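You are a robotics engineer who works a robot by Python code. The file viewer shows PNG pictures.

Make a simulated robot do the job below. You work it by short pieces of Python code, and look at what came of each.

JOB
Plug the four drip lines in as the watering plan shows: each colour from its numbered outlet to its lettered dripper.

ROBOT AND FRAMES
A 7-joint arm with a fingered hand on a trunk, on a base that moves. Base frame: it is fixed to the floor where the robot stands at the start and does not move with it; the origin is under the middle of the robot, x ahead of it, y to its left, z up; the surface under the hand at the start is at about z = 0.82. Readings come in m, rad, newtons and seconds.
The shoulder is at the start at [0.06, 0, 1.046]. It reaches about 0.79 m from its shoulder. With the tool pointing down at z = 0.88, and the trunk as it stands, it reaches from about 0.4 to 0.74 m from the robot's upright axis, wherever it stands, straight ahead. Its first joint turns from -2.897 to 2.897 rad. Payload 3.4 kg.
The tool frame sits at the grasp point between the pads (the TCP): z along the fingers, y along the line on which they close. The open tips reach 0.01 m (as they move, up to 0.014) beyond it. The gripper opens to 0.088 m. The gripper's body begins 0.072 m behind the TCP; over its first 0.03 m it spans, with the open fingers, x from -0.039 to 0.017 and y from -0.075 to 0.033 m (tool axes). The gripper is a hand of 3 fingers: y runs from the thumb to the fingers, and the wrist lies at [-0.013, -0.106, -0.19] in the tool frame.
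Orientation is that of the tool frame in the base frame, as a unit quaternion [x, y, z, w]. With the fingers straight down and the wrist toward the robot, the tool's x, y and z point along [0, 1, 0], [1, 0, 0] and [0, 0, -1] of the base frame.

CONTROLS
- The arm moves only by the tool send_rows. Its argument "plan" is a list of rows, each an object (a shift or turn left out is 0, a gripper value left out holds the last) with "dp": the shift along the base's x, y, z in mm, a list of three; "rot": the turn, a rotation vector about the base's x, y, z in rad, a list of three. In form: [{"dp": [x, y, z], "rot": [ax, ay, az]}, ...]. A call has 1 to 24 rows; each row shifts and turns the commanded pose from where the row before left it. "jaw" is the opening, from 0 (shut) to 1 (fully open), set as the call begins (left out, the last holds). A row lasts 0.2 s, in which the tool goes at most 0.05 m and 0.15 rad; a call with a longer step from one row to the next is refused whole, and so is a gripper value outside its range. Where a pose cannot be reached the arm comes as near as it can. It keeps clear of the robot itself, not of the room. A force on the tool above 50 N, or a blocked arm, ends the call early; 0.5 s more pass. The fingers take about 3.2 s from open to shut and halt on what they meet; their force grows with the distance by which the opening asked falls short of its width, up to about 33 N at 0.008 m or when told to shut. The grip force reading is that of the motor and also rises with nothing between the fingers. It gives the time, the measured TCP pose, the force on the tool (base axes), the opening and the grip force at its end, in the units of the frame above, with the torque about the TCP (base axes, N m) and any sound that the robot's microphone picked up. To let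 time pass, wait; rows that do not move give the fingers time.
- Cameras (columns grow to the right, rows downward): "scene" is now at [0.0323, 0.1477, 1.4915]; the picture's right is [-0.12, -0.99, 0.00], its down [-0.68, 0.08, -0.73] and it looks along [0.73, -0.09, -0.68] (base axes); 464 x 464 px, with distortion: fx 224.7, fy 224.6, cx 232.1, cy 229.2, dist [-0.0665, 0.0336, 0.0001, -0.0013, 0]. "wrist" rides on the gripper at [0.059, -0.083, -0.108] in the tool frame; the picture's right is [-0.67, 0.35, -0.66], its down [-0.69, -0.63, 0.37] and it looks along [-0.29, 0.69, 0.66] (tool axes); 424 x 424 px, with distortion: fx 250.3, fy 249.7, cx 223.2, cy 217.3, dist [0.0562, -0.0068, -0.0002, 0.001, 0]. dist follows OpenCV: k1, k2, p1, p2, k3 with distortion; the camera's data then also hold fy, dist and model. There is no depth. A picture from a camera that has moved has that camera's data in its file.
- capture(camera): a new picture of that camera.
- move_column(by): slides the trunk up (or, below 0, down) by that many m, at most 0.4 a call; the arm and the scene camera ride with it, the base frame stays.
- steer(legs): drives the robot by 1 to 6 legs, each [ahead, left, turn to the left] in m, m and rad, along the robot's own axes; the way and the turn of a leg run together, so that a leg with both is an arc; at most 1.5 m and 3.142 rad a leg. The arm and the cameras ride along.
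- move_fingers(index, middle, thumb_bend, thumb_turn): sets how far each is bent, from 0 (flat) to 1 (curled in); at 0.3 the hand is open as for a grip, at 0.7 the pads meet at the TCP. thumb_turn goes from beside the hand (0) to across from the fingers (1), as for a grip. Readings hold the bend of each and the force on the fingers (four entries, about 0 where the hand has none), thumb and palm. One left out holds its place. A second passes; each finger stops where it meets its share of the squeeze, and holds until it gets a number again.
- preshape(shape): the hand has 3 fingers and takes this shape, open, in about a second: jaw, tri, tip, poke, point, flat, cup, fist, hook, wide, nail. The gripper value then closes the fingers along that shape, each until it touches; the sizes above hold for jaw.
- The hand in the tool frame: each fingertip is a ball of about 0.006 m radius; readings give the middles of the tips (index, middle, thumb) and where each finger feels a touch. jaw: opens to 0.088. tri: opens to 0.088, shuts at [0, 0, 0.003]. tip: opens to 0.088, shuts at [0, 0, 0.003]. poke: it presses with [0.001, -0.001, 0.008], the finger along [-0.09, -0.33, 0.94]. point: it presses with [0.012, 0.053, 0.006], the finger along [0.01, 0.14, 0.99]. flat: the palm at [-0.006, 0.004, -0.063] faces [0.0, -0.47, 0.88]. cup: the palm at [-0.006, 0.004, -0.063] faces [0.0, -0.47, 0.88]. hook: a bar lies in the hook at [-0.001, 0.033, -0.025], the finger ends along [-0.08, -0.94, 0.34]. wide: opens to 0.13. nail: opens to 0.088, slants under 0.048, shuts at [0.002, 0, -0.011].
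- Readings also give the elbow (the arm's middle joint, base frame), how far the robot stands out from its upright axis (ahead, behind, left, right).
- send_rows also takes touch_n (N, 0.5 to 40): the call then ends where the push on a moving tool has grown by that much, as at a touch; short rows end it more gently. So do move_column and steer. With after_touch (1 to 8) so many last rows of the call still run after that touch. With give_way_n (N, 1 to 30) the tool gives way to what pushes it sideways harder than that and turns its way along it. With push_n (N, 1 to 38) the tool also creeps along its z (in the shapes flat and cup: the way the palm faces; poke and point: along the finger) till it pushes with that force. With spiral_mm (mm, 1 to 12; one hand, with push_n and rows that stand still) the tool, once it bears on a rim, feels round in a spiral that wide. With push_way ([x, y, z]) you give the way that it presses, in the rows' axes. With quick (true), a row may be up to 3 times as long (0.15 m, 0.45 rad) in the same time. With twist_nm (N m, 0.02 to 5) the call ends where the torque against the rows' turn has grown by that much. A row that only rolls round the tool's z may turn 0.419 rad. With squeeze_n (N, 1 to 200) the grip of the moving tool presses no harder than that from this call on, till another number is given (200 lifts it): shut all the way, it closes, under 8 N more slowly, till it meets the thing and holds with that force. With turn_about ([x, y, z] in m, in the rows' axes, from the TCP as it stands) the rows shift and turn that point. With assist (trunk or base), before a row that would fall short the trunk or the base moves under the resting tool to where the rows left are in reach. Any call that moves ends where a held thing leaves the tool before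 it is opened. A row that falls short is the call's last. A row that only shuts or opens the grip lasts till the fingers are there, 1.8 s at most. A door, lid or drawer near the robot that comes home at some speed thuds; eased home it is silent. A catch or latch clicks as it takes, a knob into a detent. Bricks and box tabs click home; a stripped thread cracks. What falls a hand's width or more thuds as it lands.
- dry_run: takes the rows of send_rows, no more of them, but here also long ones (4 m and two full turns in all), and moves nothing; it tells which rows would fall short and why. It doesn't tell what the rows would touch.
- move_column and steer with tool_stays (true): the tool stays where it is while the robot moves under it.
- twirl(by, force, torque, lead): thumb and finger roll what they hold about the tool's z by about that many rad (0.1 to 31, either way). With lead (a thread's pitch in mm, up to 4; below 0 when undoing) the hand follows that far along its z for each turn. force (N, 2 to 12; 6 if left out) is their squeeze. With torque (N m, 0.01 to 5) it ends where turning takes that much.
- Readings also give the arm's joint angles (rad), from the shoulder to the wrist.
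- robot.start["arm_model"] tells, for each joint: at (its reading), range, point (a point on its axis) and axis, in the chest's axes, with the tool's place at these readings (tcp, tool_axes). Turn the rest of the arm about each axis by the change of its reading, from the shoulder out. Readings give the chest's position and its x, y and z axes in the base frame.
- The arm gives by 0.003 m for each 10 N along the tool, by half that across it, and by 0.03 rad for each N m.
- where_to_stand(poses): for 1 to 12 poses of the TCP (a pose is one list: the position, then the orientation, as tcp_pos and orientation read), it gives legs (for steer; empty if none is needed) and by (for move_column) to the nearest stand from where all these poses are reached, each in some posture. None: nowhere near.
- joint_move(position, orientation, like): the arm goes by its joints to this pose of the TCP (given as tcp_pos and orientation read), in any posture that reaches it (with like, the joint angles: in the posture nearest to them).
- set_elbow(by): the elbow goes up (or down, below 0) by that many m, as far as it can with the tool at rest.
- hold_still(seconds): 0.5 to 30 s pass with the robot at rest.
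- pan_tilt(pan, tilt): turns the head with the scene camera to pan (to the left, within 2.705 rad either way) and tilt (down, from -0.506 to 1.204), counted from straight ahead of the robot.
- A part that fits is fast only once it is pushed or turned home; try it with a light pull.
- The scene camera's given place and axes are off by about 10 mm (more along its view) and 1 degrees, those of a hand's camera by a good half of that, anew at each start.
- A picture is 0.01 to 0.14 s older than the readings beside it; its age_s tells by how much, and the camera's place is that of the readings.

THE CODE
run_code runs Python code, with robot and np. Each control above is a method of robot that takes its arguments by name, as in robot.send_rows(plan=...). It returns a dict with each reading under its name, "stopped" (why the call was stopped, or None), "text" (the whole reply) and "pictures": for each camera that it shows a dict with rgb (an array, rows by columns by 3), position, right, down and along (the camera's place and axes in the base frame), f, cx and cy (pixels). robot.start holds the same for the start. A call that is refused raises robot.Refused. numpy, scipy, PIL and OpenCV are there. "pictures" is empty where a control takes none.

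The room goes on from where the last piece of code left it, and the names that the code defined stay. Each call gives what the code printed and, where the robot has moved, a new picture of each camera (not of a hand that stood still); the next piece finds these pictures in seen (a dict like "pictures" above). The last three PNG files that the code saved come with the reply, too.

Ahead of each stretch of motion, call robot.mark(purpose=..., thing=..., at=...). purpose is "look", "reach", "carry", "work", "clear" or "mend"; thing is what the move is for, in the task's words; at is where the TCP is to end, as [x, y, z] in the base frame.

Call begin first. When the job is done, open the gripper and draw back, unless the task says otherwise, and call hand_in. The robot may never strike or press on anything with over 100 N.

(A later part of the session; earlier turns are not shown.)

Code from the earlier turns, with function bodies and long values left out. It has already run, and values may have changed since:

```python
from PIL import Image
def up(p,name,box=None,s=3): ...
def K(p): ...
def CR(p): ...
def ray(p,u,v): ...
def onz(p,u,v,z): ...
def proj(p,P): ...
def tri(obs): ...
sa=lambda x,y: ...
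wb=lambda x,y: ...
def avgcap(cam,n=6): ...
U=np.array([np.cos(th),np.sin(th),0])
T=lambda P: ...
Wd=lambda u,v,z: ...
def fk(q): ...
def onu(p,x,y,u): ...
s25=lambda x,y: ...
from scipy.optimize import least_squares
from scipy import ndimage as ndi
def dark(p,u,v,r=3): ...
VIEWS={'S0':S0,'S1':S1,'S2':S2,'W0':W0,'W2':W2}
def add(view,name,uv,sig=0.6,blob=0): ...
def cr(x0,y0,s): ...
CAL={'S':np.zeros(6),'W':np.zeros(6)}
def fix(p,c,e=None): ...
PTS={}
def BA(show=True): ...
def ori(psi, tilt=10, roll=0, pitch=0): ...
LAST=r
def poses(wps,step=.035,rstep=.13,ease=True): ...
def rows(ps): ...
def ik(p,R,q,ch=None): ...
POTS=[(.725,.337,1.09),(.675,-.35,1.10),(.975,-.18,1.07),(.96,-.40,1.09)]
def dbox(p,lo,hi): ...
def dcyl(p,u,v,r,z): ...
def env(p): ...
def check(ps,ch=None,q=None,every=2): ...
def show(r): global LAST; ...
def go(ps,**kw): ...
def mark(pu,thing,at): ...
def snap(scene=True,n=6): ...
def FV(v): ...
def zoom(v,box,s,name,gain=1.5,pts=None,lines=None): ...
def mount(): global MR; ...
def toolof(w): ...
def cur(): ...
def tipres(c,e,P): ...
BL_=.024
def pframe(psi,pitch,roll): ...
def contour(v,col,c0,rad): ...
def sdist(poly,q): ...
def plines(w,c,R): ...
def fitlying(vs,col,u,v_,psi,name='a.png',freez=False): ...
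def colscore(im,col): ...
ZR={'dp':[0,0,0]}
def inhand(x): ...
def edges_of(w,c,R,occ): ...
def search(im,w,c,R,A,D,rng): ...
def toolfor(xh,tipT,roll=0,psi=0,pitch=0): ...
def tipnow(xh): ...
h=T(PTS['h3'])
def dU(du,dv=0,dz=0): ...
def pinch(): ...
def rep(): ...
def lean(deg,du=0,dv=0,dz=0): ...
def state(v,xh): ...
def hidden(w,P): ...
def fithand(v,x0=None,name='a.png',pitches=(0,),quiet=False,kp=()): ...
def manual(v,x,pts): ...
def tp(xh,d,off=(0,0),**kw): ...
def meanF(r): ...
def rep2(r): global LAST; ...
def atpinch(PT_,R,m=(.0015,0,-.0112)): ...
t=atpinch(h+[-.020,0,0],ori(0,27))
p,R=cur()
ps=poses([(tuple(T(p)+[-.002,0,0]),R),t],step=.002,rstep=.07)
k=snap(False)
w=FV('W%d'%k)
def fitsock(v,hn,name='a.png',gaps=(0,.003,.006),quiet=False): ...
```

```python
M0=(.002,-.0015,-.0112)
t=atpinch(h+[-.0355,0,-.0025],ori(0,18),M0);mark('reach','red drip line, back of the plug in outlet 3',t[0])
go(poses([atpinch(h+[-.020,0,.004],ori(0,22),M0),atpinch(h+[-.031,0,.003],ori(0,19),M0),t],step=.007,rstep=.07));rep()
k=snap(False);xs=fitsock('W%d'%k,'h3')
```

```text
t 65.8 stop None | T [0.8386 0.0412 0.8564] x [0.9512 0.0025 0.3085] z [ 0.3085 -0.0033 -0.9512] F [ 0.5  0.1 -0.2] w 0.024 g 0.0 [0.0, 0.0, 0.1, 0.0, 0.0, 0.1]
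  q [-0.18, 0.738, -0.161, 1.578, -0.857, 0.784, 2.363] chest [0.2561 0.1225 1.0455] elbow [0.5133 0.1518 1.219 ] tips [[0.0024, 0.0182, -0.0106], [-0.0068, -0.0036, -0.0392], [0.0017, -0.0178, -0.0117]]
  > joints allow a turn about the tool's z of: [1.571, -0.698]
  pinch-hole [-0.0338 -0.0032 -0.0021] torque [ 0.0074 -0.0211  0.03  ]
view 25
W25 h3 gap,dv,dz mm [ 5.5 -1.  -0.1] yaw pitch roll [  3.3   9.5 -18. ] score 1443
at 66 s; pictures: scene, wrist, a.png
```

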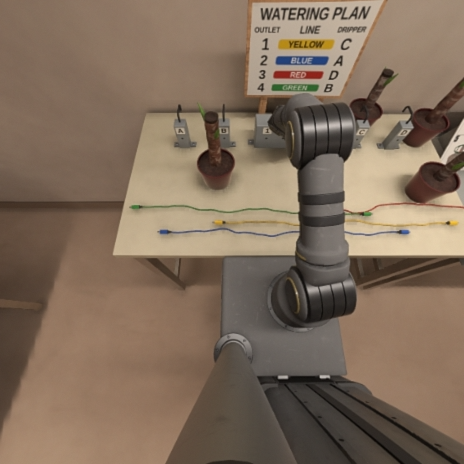

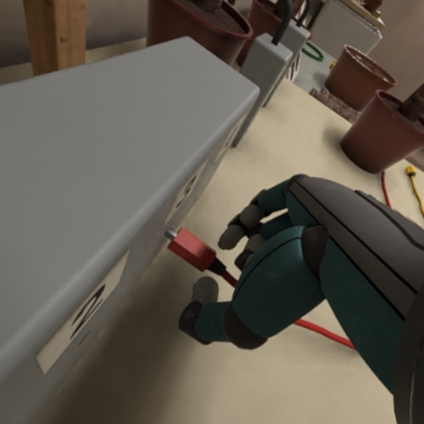

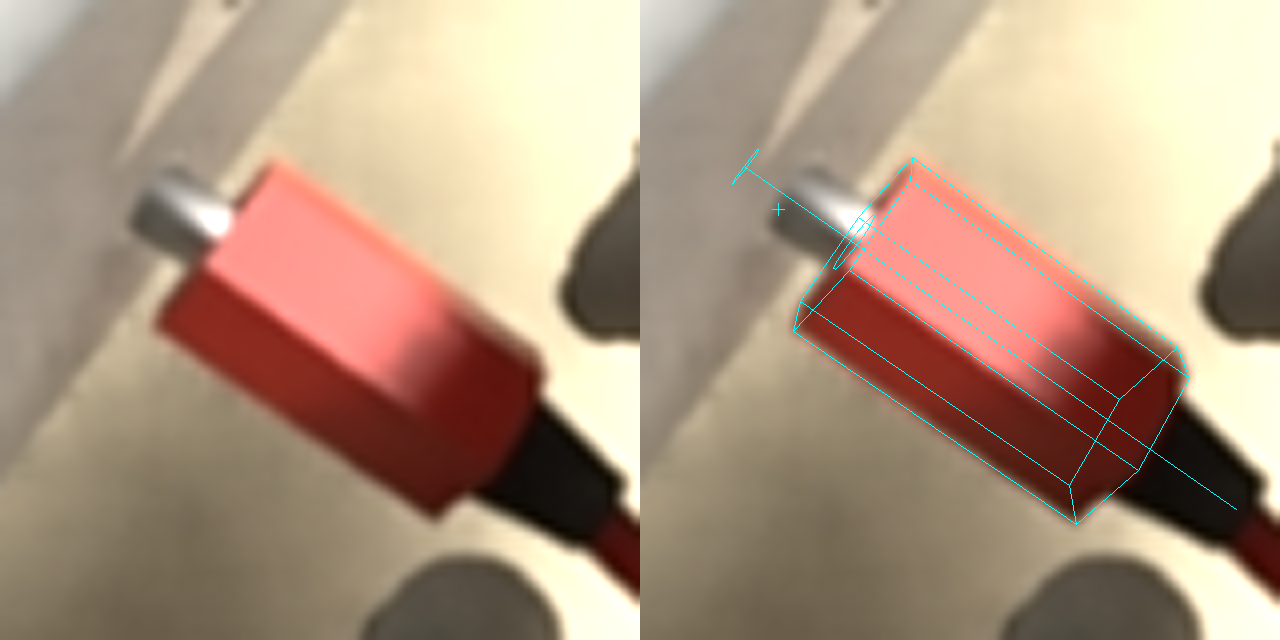

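```python
def rep2(r):
    global LAST
    LAST=r;p,R=cur();F=meanF(r);rr=h+[.003,0,0]-T(p);M=T(np.array(r['wrist_torque']))-np.cross(rr,F)
    ex=[l for l in r['text'].split('\n') if l.split(':')[0] not in robot.start and not l.startswith(('mean force','joints allow'))]
    d=T(p+pinch())-h
    print('t',r['time_s'],'pinch',(d*1000).round(1),'F',F.round(1),'M',M.round(3),'ff',r['finger forces'],'tips',r['fingertips'][0],r['fingertips'][2],ex);return d,F,M
d,F,M=rep2(robot.send_rows(plan=[dU(-.4,0,-2.8),ZR]))
d,F,M=rep2(robot.send_rows(plan=[ZR]*3,jaw=0,squeeze_n=7))
k=snap(False);xs=fitsock('W%d'%k,'h3');zoom('W%d'%k,(155,205,265,315),9,'b.png',1.7);
```

```text
t 66.4 pinch [-35.1  -1.9  -4.4] F [0.2 0.3 0. ] M [ 0.001 -0.033 -0.04 ] ff [0.0, 0.1, 0.0, 0.0, 0.1, 0.0] tips [0.0024, 0.0182, -0.0106] [0.0017, -0.0178, -0.0117] []
t 68.5 pinch [-34.6   0.3  -4.5] F [-0.2 -0.3 -0. ] M [ 0.012 -0.031  0.02 ] ff [6.0, 0.1, 0.0, 0.0, 5.4, 0.0] tips [0.0035, 0.0056, -0.0102] [0.0019, -0.0098, -0.0116] ['touch: [[0.0035, 0.0018, -0.012], -, [0.003, -0.0055, -0.012]]']
view 26
W26 h3 gap,dv,dz mm [ 5.7 -0.6 -0. ] yaw pitch roll [  2.1   7.1 -17.9] score 1251
at 69 s; pictures: scene, wrist, a.png, b.png
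```

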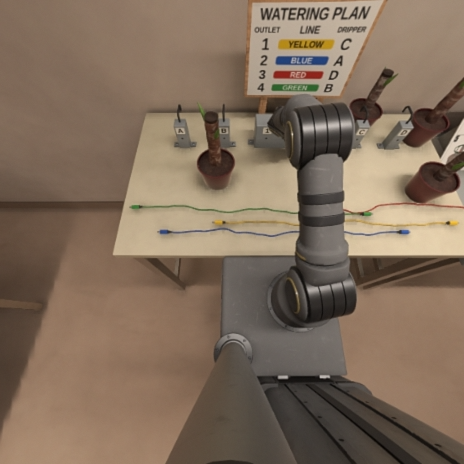

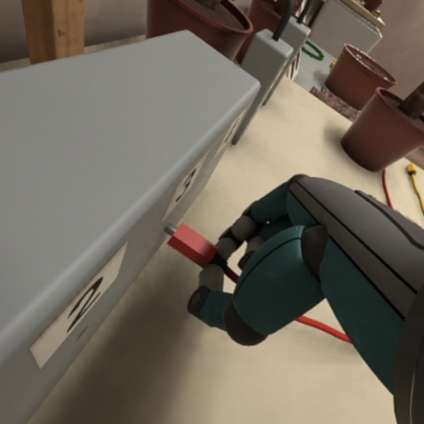

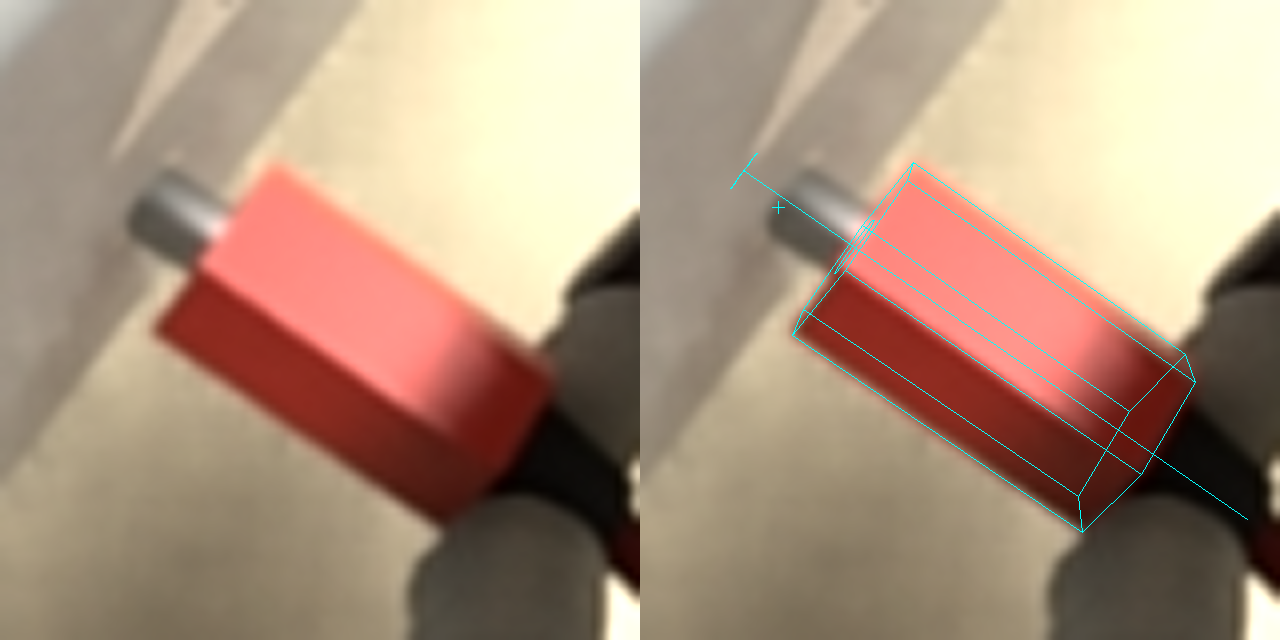

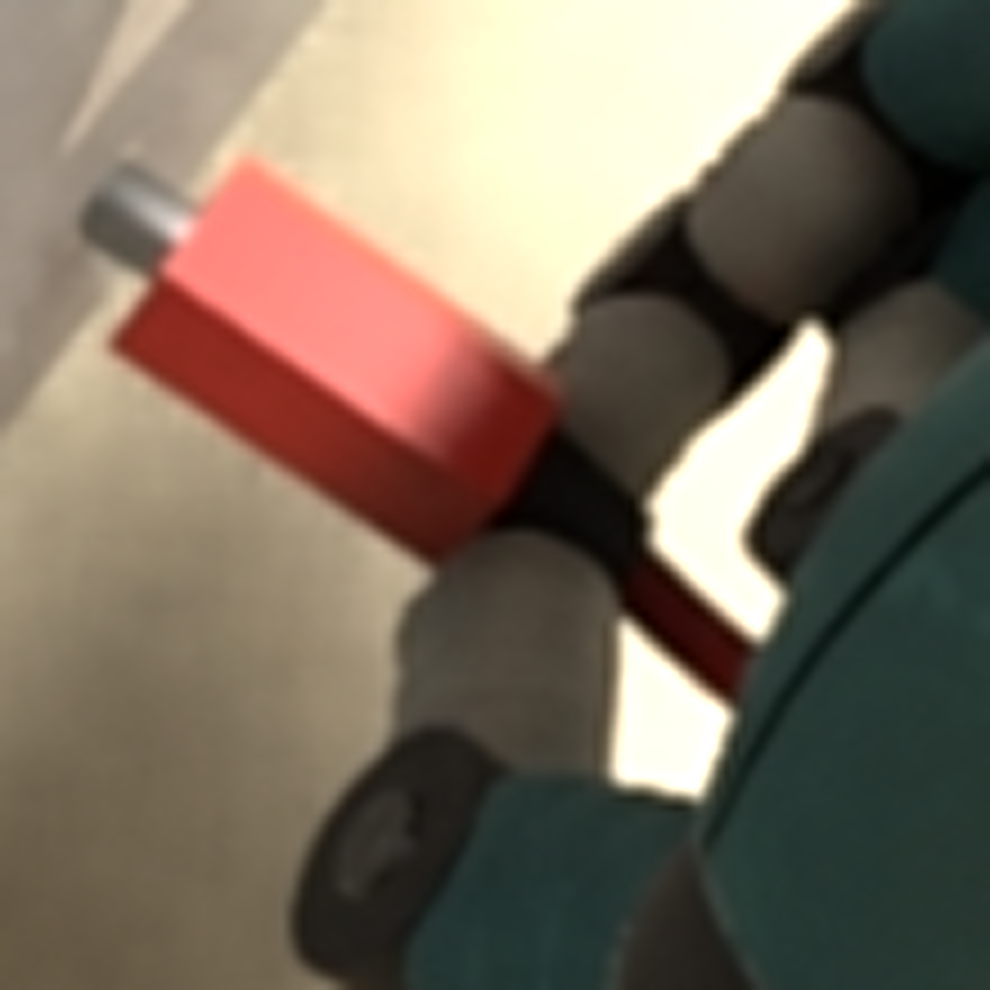

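```python
mark('work','red drip line, plug into outlet 3',tuple(h+[-.027,0,-.011]))
d,F,M=rep2(robot.send_rows(plan=[dU(.5,.3,2),dU(1,.3,2),dU(1.5),dU(1.5)]+[ZR]*3,jaw=0,squeeze_n=14))
k=snap(False);xs=fitsock('W%d'%k,'h3');zoom('W%d'%k,(155,205,265,315),9,'b.png',1.7);
```

```text
t 70.0 pinch [-32.    0.5  -2. ] F [-9.4 -2.  -0.8] M [-0.004  0.025  0.014] ff [15.8, 0.1, 0.0, 0.0, 10.3, 0.0] tips [0.0043, 0.0049, -0.0103] [0.0018, -0.0087, -0.0115] ['touch: [[0.005, 0.0014, -0.0107], -, [0.0028, -0.0046, -0.0142]]']
view 27
W27 h3 gap,dv,dz mm [ 3.9 -0.3  0.6] yaw pitch roll [ 1.2 -3.2 -8.7] score 1386
at 70 s; pictures: scene, wrist, a.png, b.png
```

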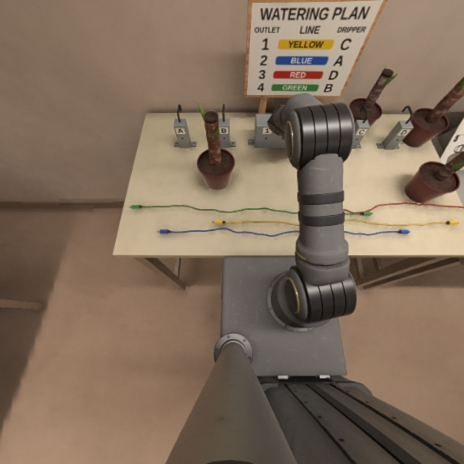

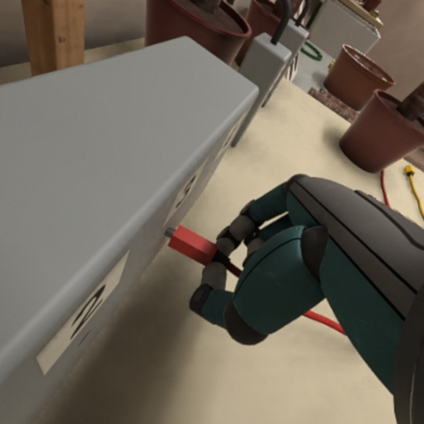

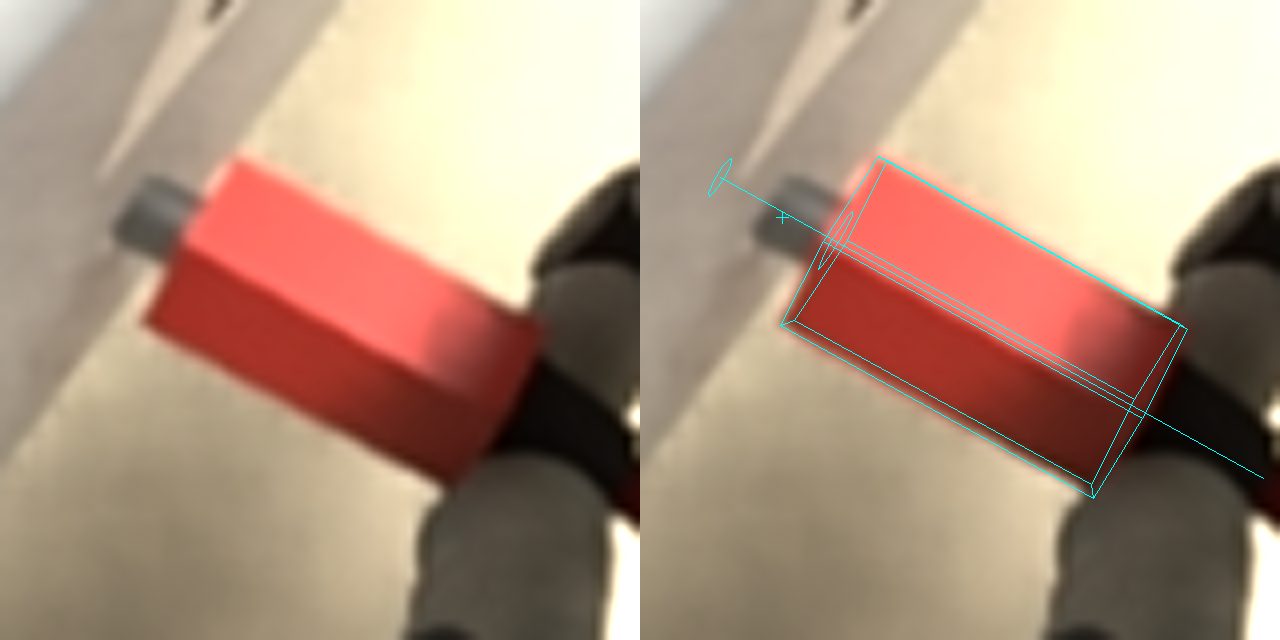

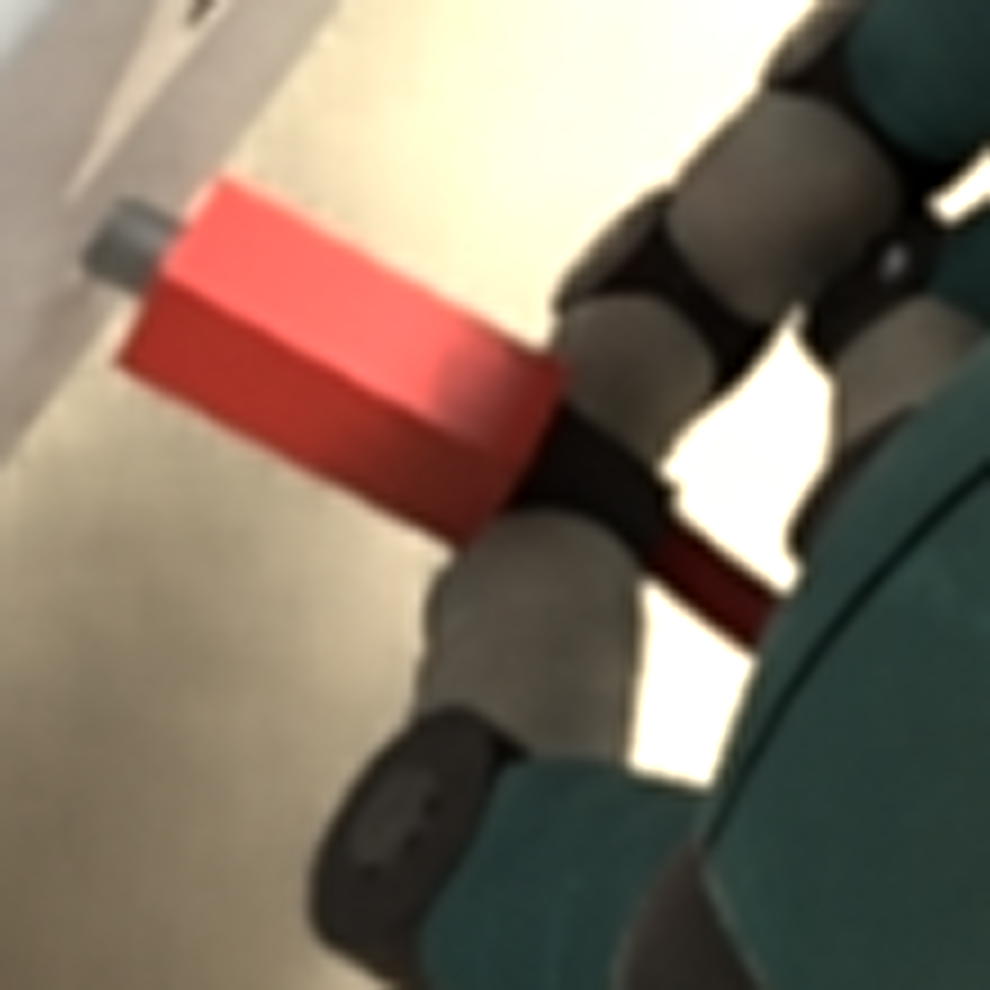

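```python
d,F,M=rep2(robot.send_rows(plan=[dU(1,0,-.7),dU(1.2,0,-.5),dU(1.2)]+[ZR]*2))
k=snap(False);xs=fitsock('W%d'%k,'h3');zoom('W%d'%k,(155,205,265,315),9,'b.png',1.7);
```

```text
t 71.1 pinch [-29.3   0.9  -2.3] F [-10.4  -2.1  -1.5] M [-0.023 -0.01   0.019] ff [15.6, 0.1, 0.1, 0.1, 10.2, 0.0] tips [0.0043, 0.0049, -0.0103] [0.0021, -0.0077, -0.013] ['touch: [[0.0056, 0.0028, -0.0108], -, [0.0034, -0.0043, -0.013]]']
view 28
W28 h3 gap,dv,dz mm [1.2 0.3 0.3] yaw pitch roll [ 1.  -3.1 -8.4] score 1251
at 71 s; pictures: scene, wrist, a.png, b.png
```

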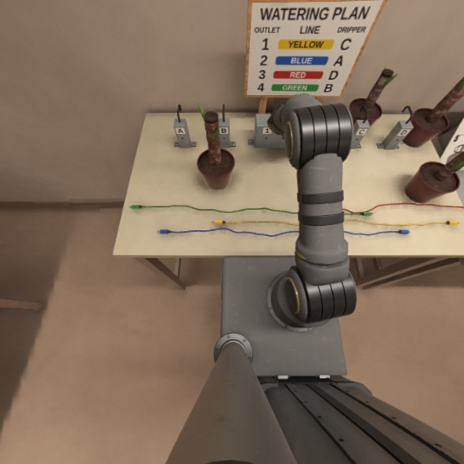

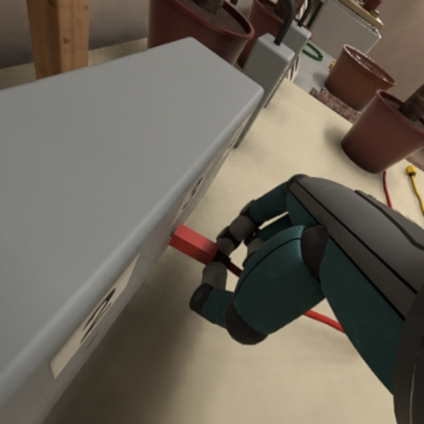

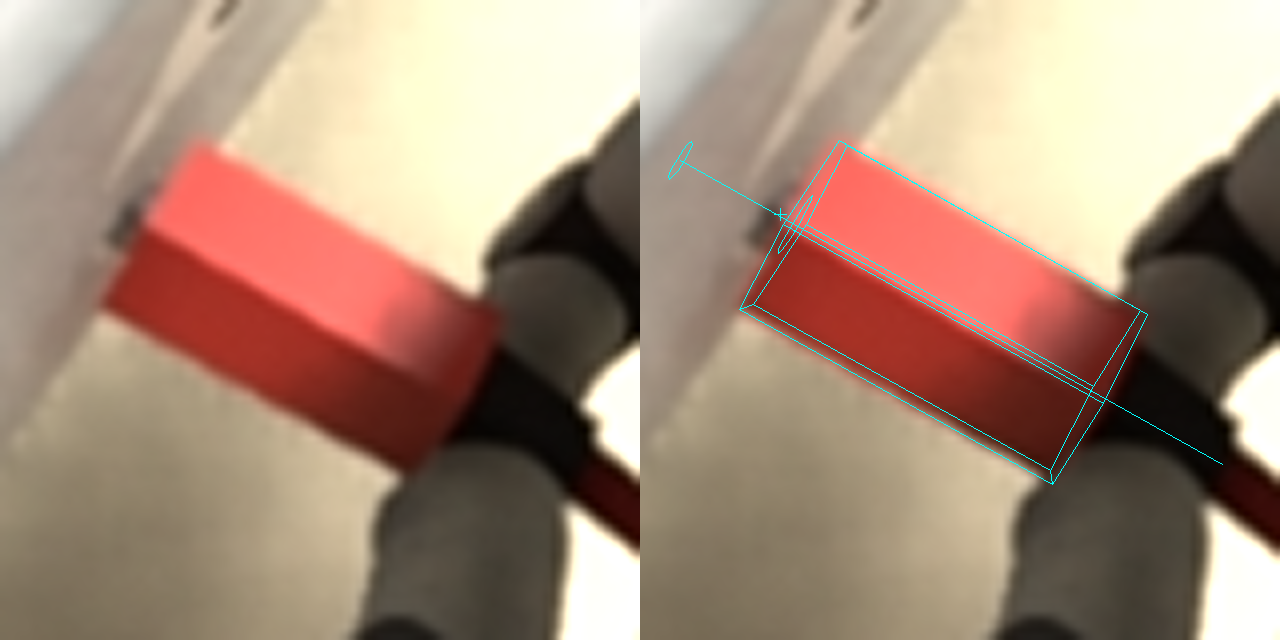

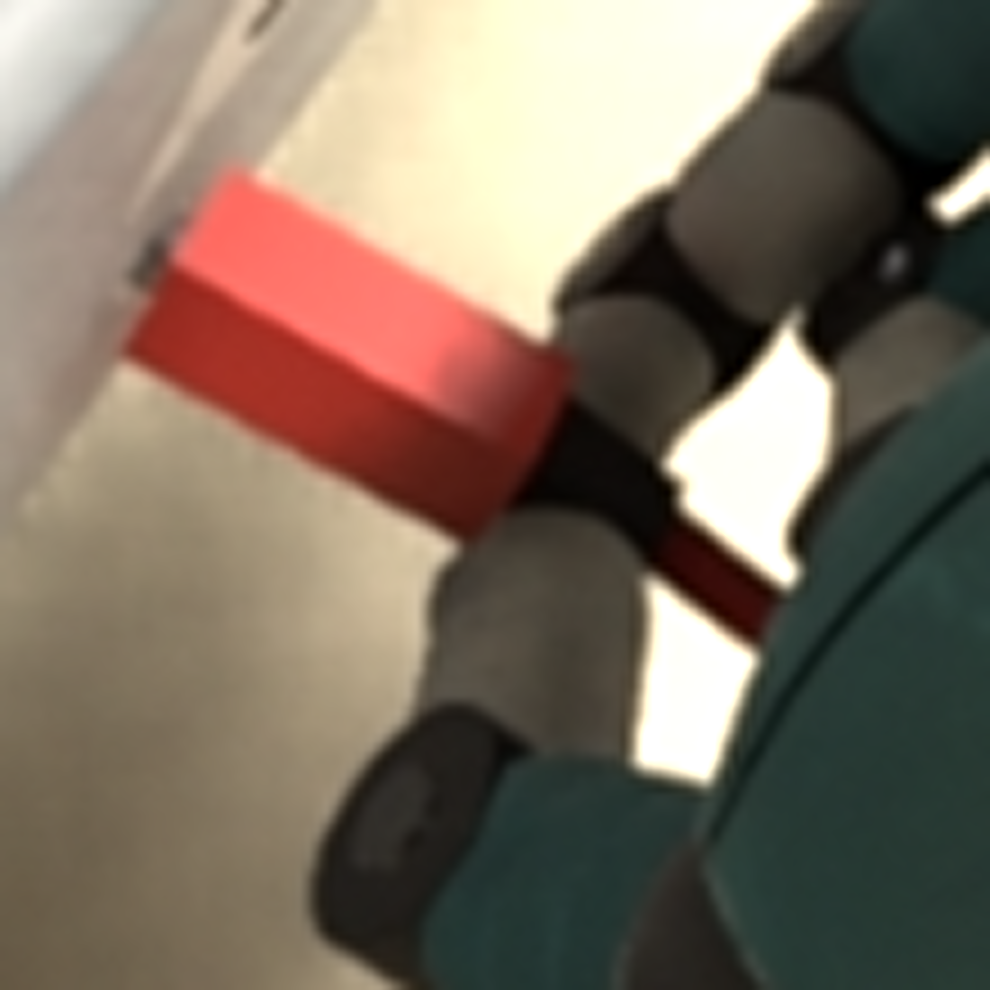

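```python
d,F,M=rep2(robot.send_rows(plan=[dU(1.2,0,-.2)]*4+[ZR]*2))
k=snap(False);xs=fitsock('W%d'%k,'h3');zoom('W%d'%k,(155,205,265,315),9,'b.png',1.7);
```

```text
t 72.4 pinch [-28.5  -0.3  -3. ] F [-17.5   0.4  -2.4] M [-0.057 -0.021 -0.115] ff [21.0, 0.0, 0.0, 0.0, 11.1, 0.1] tips [0.0043, 0.0049, -0.0103] [0.0013, -0.0078, -0.0135] ['touch: [[0.0063, 0.0029, -0.0113], -, [0.0034, -0.0042, -0.0139]]', 'heard: snap']
view 29
W29 h3 gap,dv,dz mm [ 0.8 -0.7  0.9] yaw pitch roll [ 2.  -1.8 -8.6] score 1260
at 72 s; pictures: scene, wrist, a.png, b.png
```

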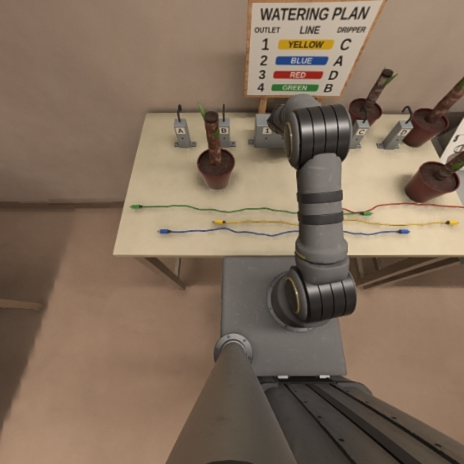

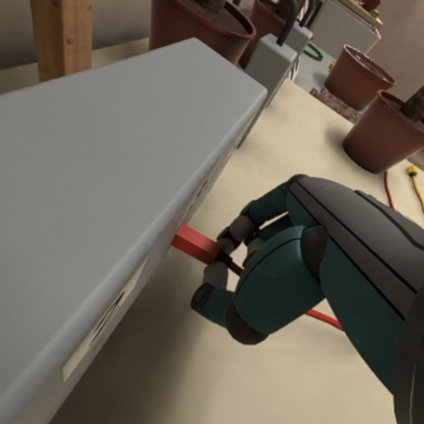

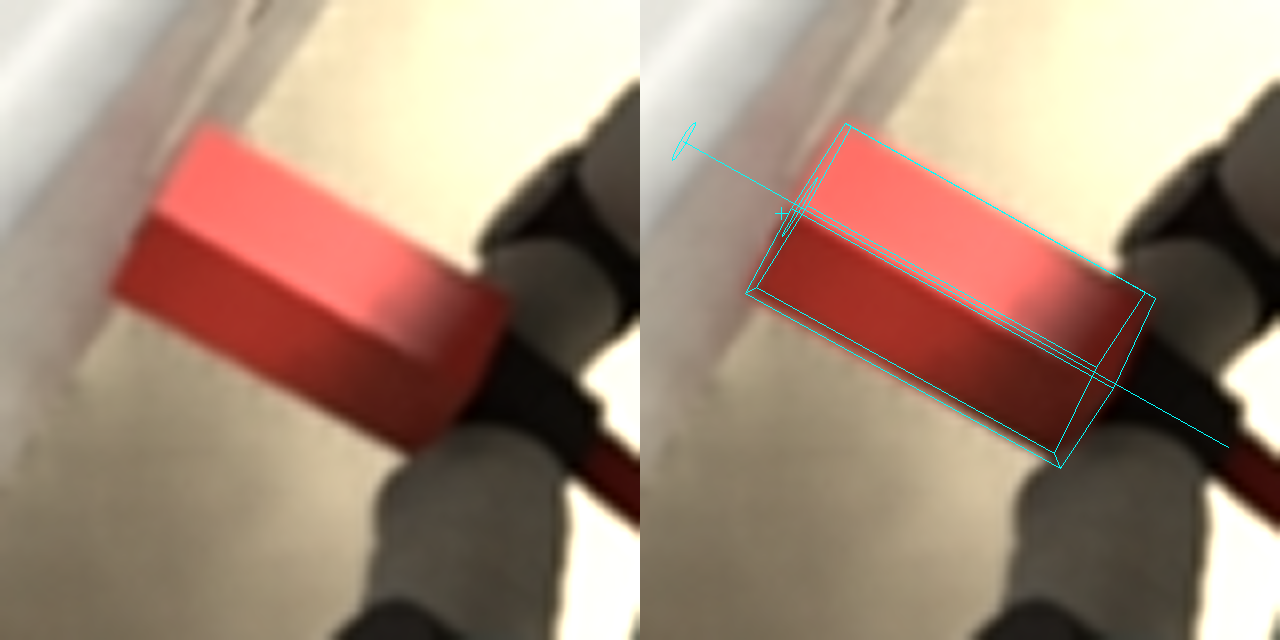

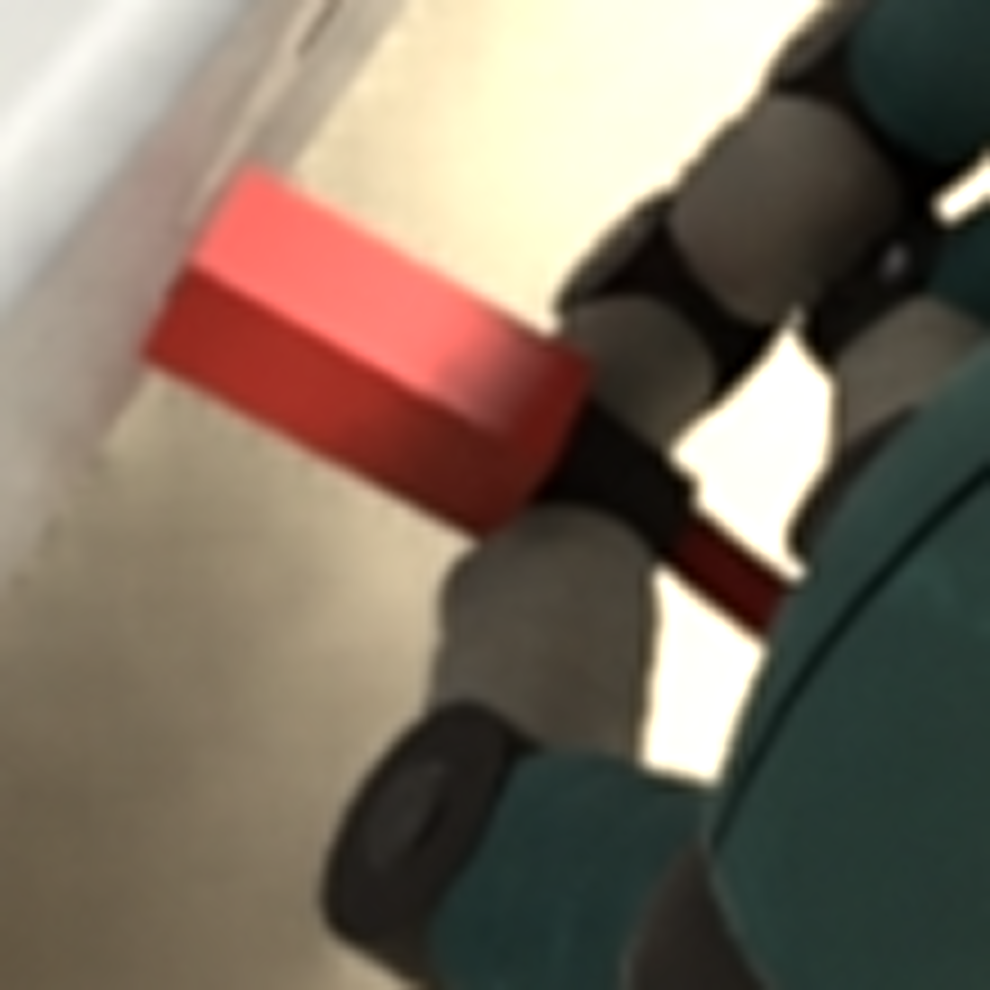

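```python
d,F,M=rep2(robot.send_rows(plan=[dU(-2.8,0,-.3)]*3+[ZR]*4))
k=snap(False);xs=fitsock('W%d'%k,'h3')
```

```text
t 73.9 pinch [-28.4   1.   -3.8] F [-2.3  0.3 -2.3] M [-0.01  -0.083 -0.031] ff [0.0, 0.0, 0.0, 0.1, 0.1, 0.0] tips [0.0041, 0.0025, -0.0105] [0.0019, -0.0061, -0.0129] []
view 30
W30 h3 gap,dv,dz mm [-0.8 -1.5  0.5] yaw pitch roll [ 2.  -3.1 -6.8] score 957
at 74 s; pictures: scene, wrist, a.png
```

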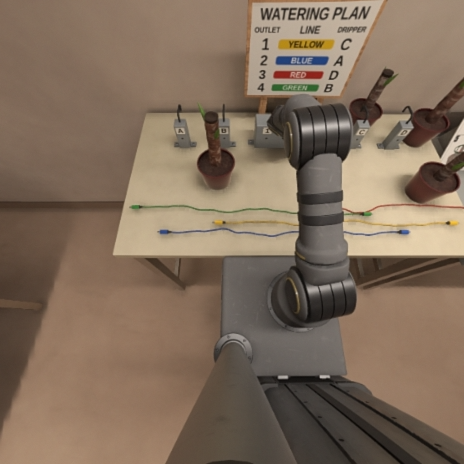

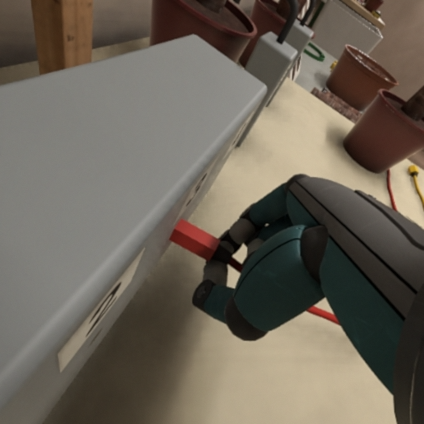

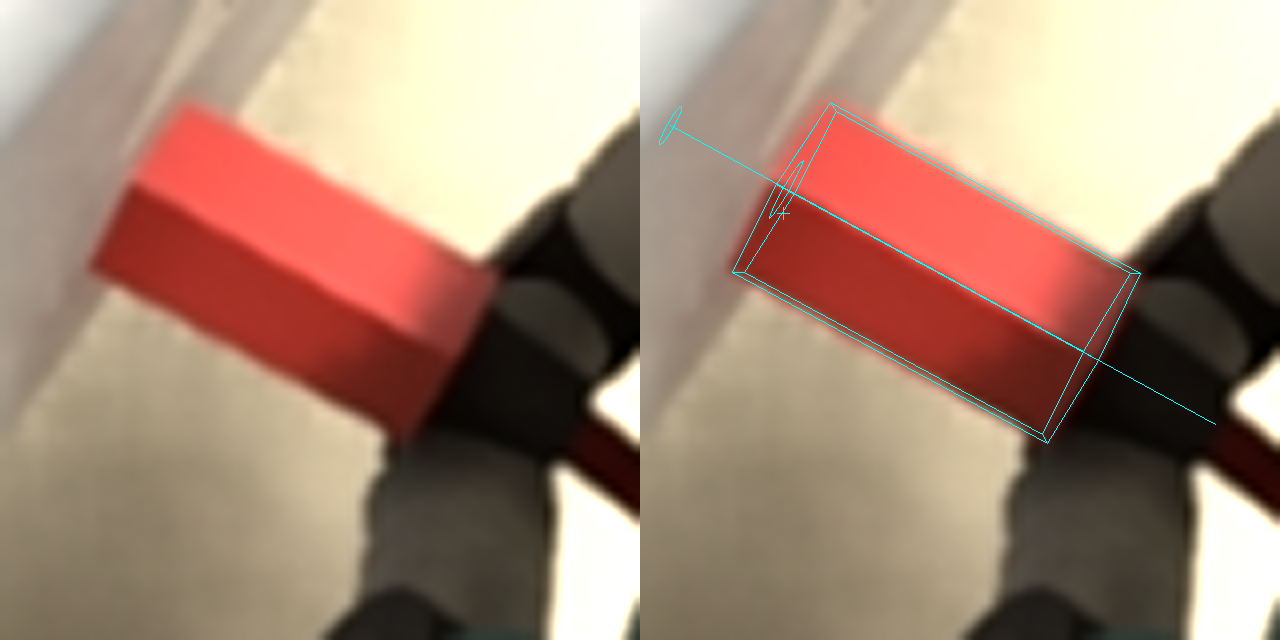

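```python
mark('look','red drip line, free plug',T(cur()[0]))
r=show(robot.pan_tilt(pan=-0.35,tilt=1.1))
k=snap();zoom('S%d'%k,(304,60,464,230),7,'a.png',1.2);
```

```text
t 75.1 stop None | T [0.8421 0.0412 0.8529] x [0.9499 0.0026 0.3125] z [ 0.3125 -0.0035 -0.9499] F [-1.5  1.  -3. ] w 0.0003 g 14.4 [0.1, 0.1, 0.0, 0.1, 0.0, 0.1]
  q [-0.182, 0.757, -0.162, 1.559, -0.85, 0.785, 2.36] chest [0.2565 0.1207 1.0454] elbow [0.5164 0.1525 1.2105] tips [[0.0041, 0.0025, -0.0105], [-0.007, -0.0028, -0.0503], [0.0019, -0.0061, -0.0129]]
view 31
at 75 s; pictures: scene, wrist, a.png
```

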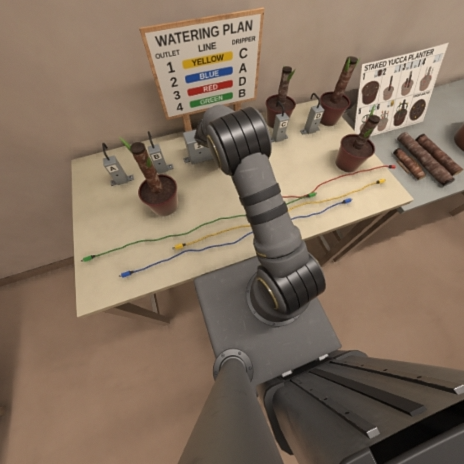

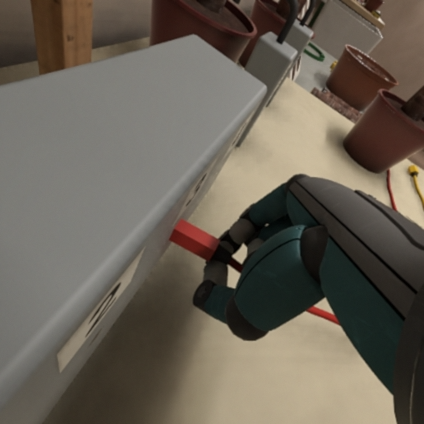

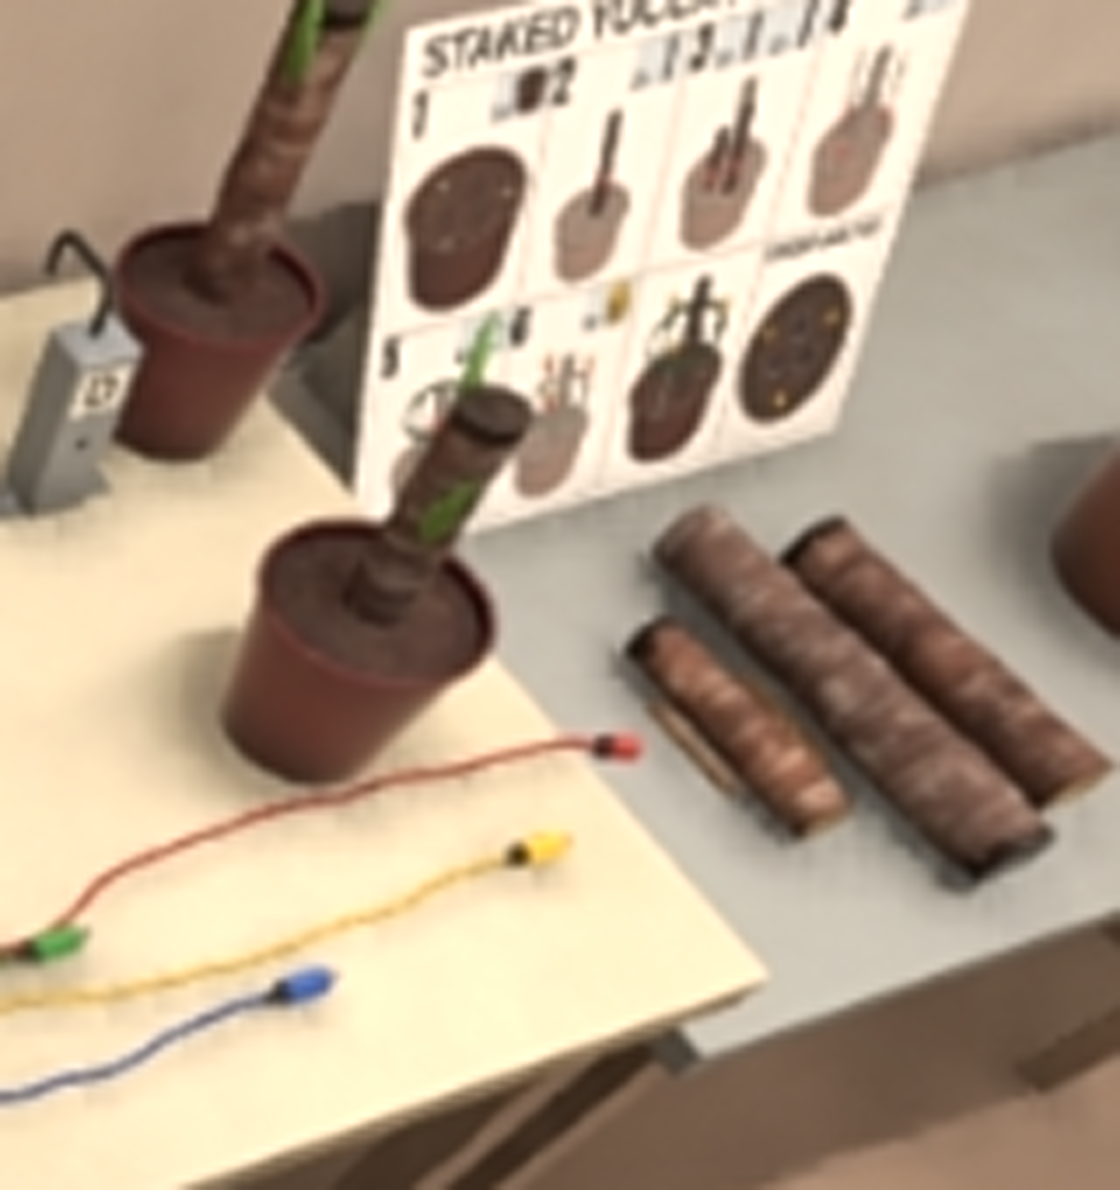

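```python
s=FV('S31');z7=cr(304,60,7)
for n,a,z in [('redR',(622,746),.82),('redR',(622,746),.80),('yelR',(545,848),.826),('blueR',(308,984),.826),('greenR',(58,943),.826),('corner',(768,972),.8195),('edge',(560,733),.8195),('pot base',(297,722),.8195),('potrim',(375,610),.915),('stick',(650,703),.75),('tbl2',(695,1062),.75)]: print(n,T(onz(s,*z7(*a),z)))
for n,a,u in [('canetop',(492,412),.68),('leaf',(492,312),.71),('leaf2',(472,485),.65)]: print(n,T(onu(s,*z7(*a),u)))
s0=FV('S0');s1=FV('S1')
print('legs',T(onz(s0,139,379,0)),T(onz(s0,305,335,0)),T(onz(s1,161,261.5,0)),T(onz(s1,311,243.5,0)),T(onz(FV('S2'),184.5,289,0)))
for z in(.1,.2,.3,.4): print(z,[onz(s1,*uv,z)[:2] for uv in[(362,384),(371,394),(221,300)]],[T(onz(s,*uv,z))[:2]-[.256,.121] for uv in[(268,420),(272,440),(282,452)]])
zoom('S31',(170,230,420,464),4.5,'a.png',1.8);zoom('S31',(220,150,400,270),7,'b.png',1.2);
```

```text
redR [ 0.6052 -0.5263  0.82  ]
redR [ 0.6162 -0.5505  0.8   ]
yelR [ 0.5574 -0.4334  0.826 ]
blueR [ 0.5263 -0.2648  0.826 ]
greenR [ 0.5901 -0.1583  0.826 ]
corner [ 0.4553 -0.5003  0.8195]
edge [ 0.625  -0.4996  0.8195]
pot base [ 0.6806 -0.3628  0.8195]
potrim [ 0.6675 -0.3507  0.915 ]
stick [ 0.6669 -0.651   0.75  ]
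tbl2 [ 0.4429 -0.5019  0.75  ]
canetop [ 0.68   -0.365   1.0136]
leaf [ 0.71   -0.3691  1.0408]
leaf2 [ 0.65   -0.3376  1.0053]
legs [0.4796 0.5912 0.    ] [ 0.4817 -0.4508  0.    ] [0.4822 0.591  0.    ] [ 0.482  -0.4467  0.    ] [0.4786 0.5918 0.    ]
0.1 [array([-0.2816, -0.5132]), array([-0.3244, -0.5495]), array([0.1452, 0.2299])] [array([-0.3931,  0.0949]), array([-0.4676,  0.107 ]), array([-0.5211,  0.0805])]
0.2 [array([-0.2612, -0.4643]), array([-0.3009, -0.4979]), array([0.1342, 0.2243])] [array([-0.3647,  0.0977]), array([-0.4337,  0.1089]), array([-0.4833,  0.0844])]
0.3 [array([-0.2409, -0.4153]), array([-0.2774, -0.4463]), array([0.1232, 0.2188])] [array([-0.3362,  0.1005]), array([-0.3999,  0.1108]), array([-0.4455,  0.0882])]
0.4 [array([-0.2206, -0.3663]), array([-0.2539, -0.3946]), array([0.1122, 0.2132])] [array([-0.3078,  0.1033]), array([-0.366 ,  0.1127]), array([-0.4077,  0.0921])]
at 75 s; pictures: a.png, b.png
```

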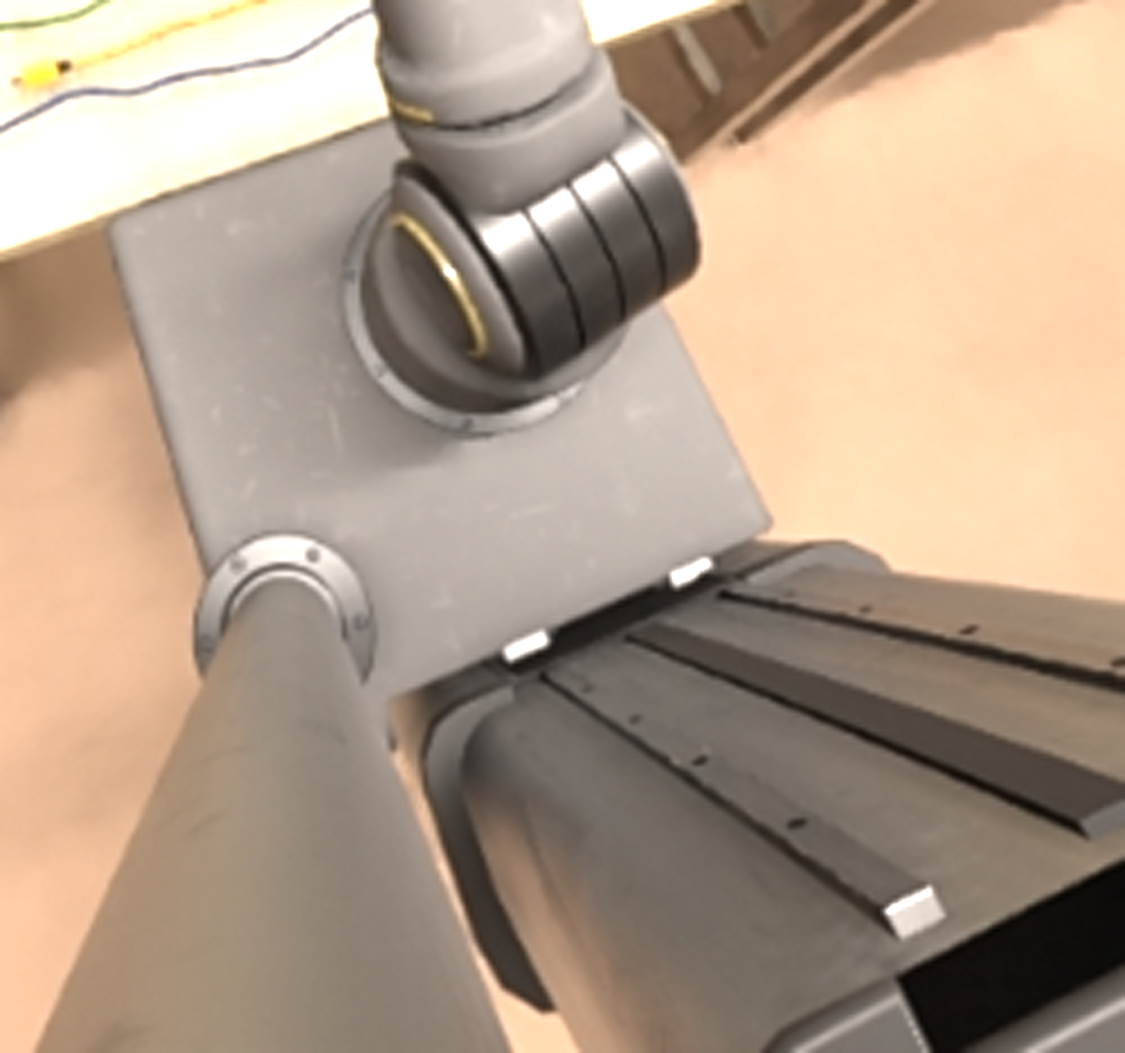

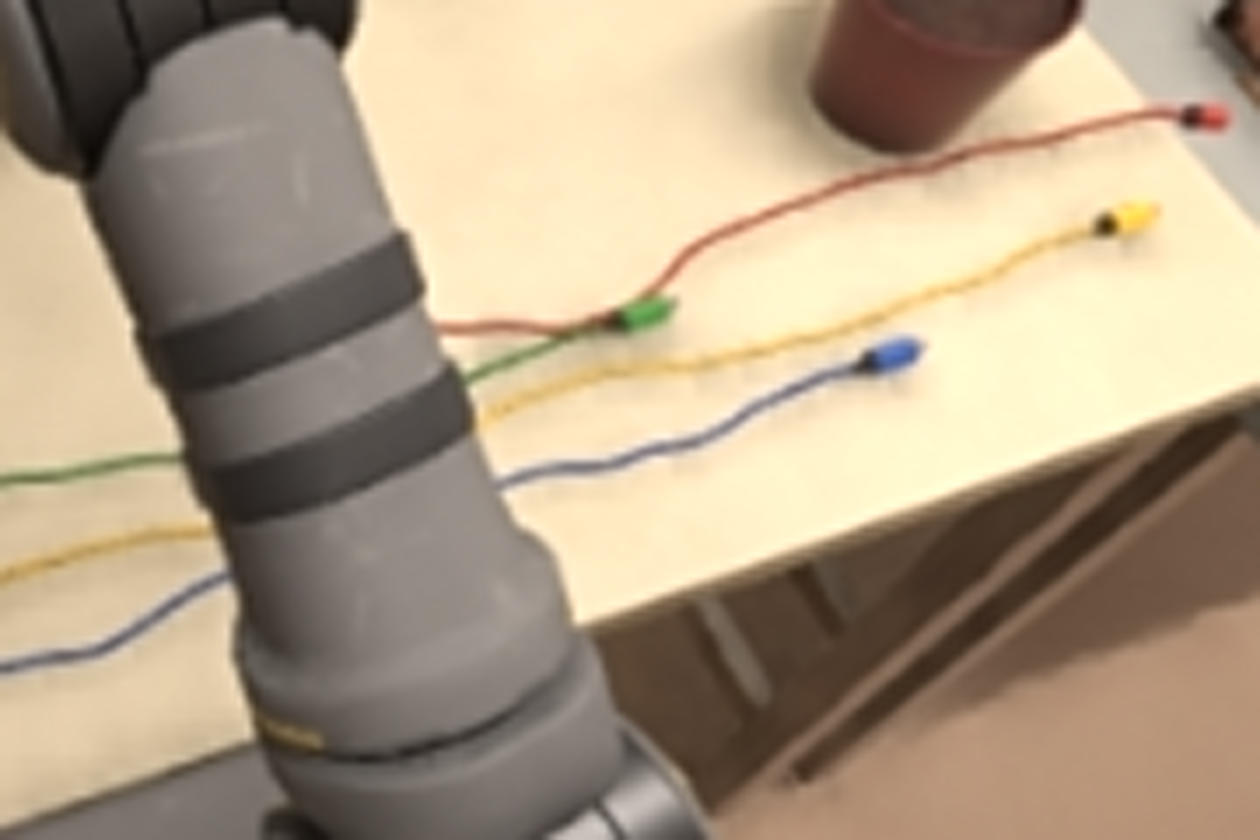

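```python
POTS[:]=[(.732,.335,1.08),(.678,-.362,1.04),(.975,-.18,1.07),(.96,-.40,1.09)]
MO=(.002,0,-.0111)
def grasp(x,dz,back=.004,lean=10,z=.8255):
    d=np.array([np.cos(np.radians(x[3])),np.sin(np.radians(x[3])),0]);return atpinch(np.array([x[0],x[1],z+dz])-d*back,ori(x[3],lean),MO)
xg=[.590,-.158,.826,-90]
p,R=cur()
wp=[(tuple(T(p)+[-.008,0,.03]),R),((.76,0,.915),ori(-22,14)),((.64,-.12,.90),ori(-72,11)),grasp(xg,.04)]
ps=poses(wp);check(ps);print(robot.dry_run(plan=rows(ps))['text'])
```

```text
0 [0.842 0.041 0.869] [-0.18  0.72 -0.16  1.57 -0.84  0.8   2.33] err 0.000 clr 0.023 ('fing', 'man')
2 [0.804 0.027 0.905] [-0.17  0.6  -0.16  1.62 -0.75  0.98  2.35] err 0.000 clr 0.064 ('thumb', 'man')
4 [ 0.754 -0.004  0.915] [-0.14  0.52 -0.19  1.7  -0.67  1.1   2.41] err 0.000 clr 0.107 ('cam', 'man')
6 [ 0.719 -0.037  0.914] [-0.09  0.52 -0.23  1.71 -0.58  1.18  2.49] err 0.000 clr 0.116 ('cam', 'man')
8 [ 0.688 -0.072  0.91 ] [-0.02  0.54 -0.28  1.69 -0.5   1.25  2.55] err 0.000 clr 0.126 ('cam', 'man')
10 [ 0.656 -0.106  0.904] [ 0.07  0.59 -0.32  1.65 -0.41  1.31  2.6 ] err 0.000 clr 0.134 ('cam', 'C')
12 [ 0.62  -0.135  0.887] [ 0.16  0.64 -0.36  1.64 -0.31  1.33  2.66] err 0.000 clr 0.151 ('cam', 'pot1')
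14 [ 0.59  -0.154  0.854] [ 0.25  0.72 -0.39  1.63 -0.23  1.3   2.71] err 0.000 clr 0.102 ('cam', 'pot1')
every row is in reach
fingertips at the last pose, as now bent (base frame): [[0.601, -0.08, 0.866], [0.602, -0.062, 0.903], [0.608, -0.077, 0.868]]
at 75 s; pictures: scene, wrist
```

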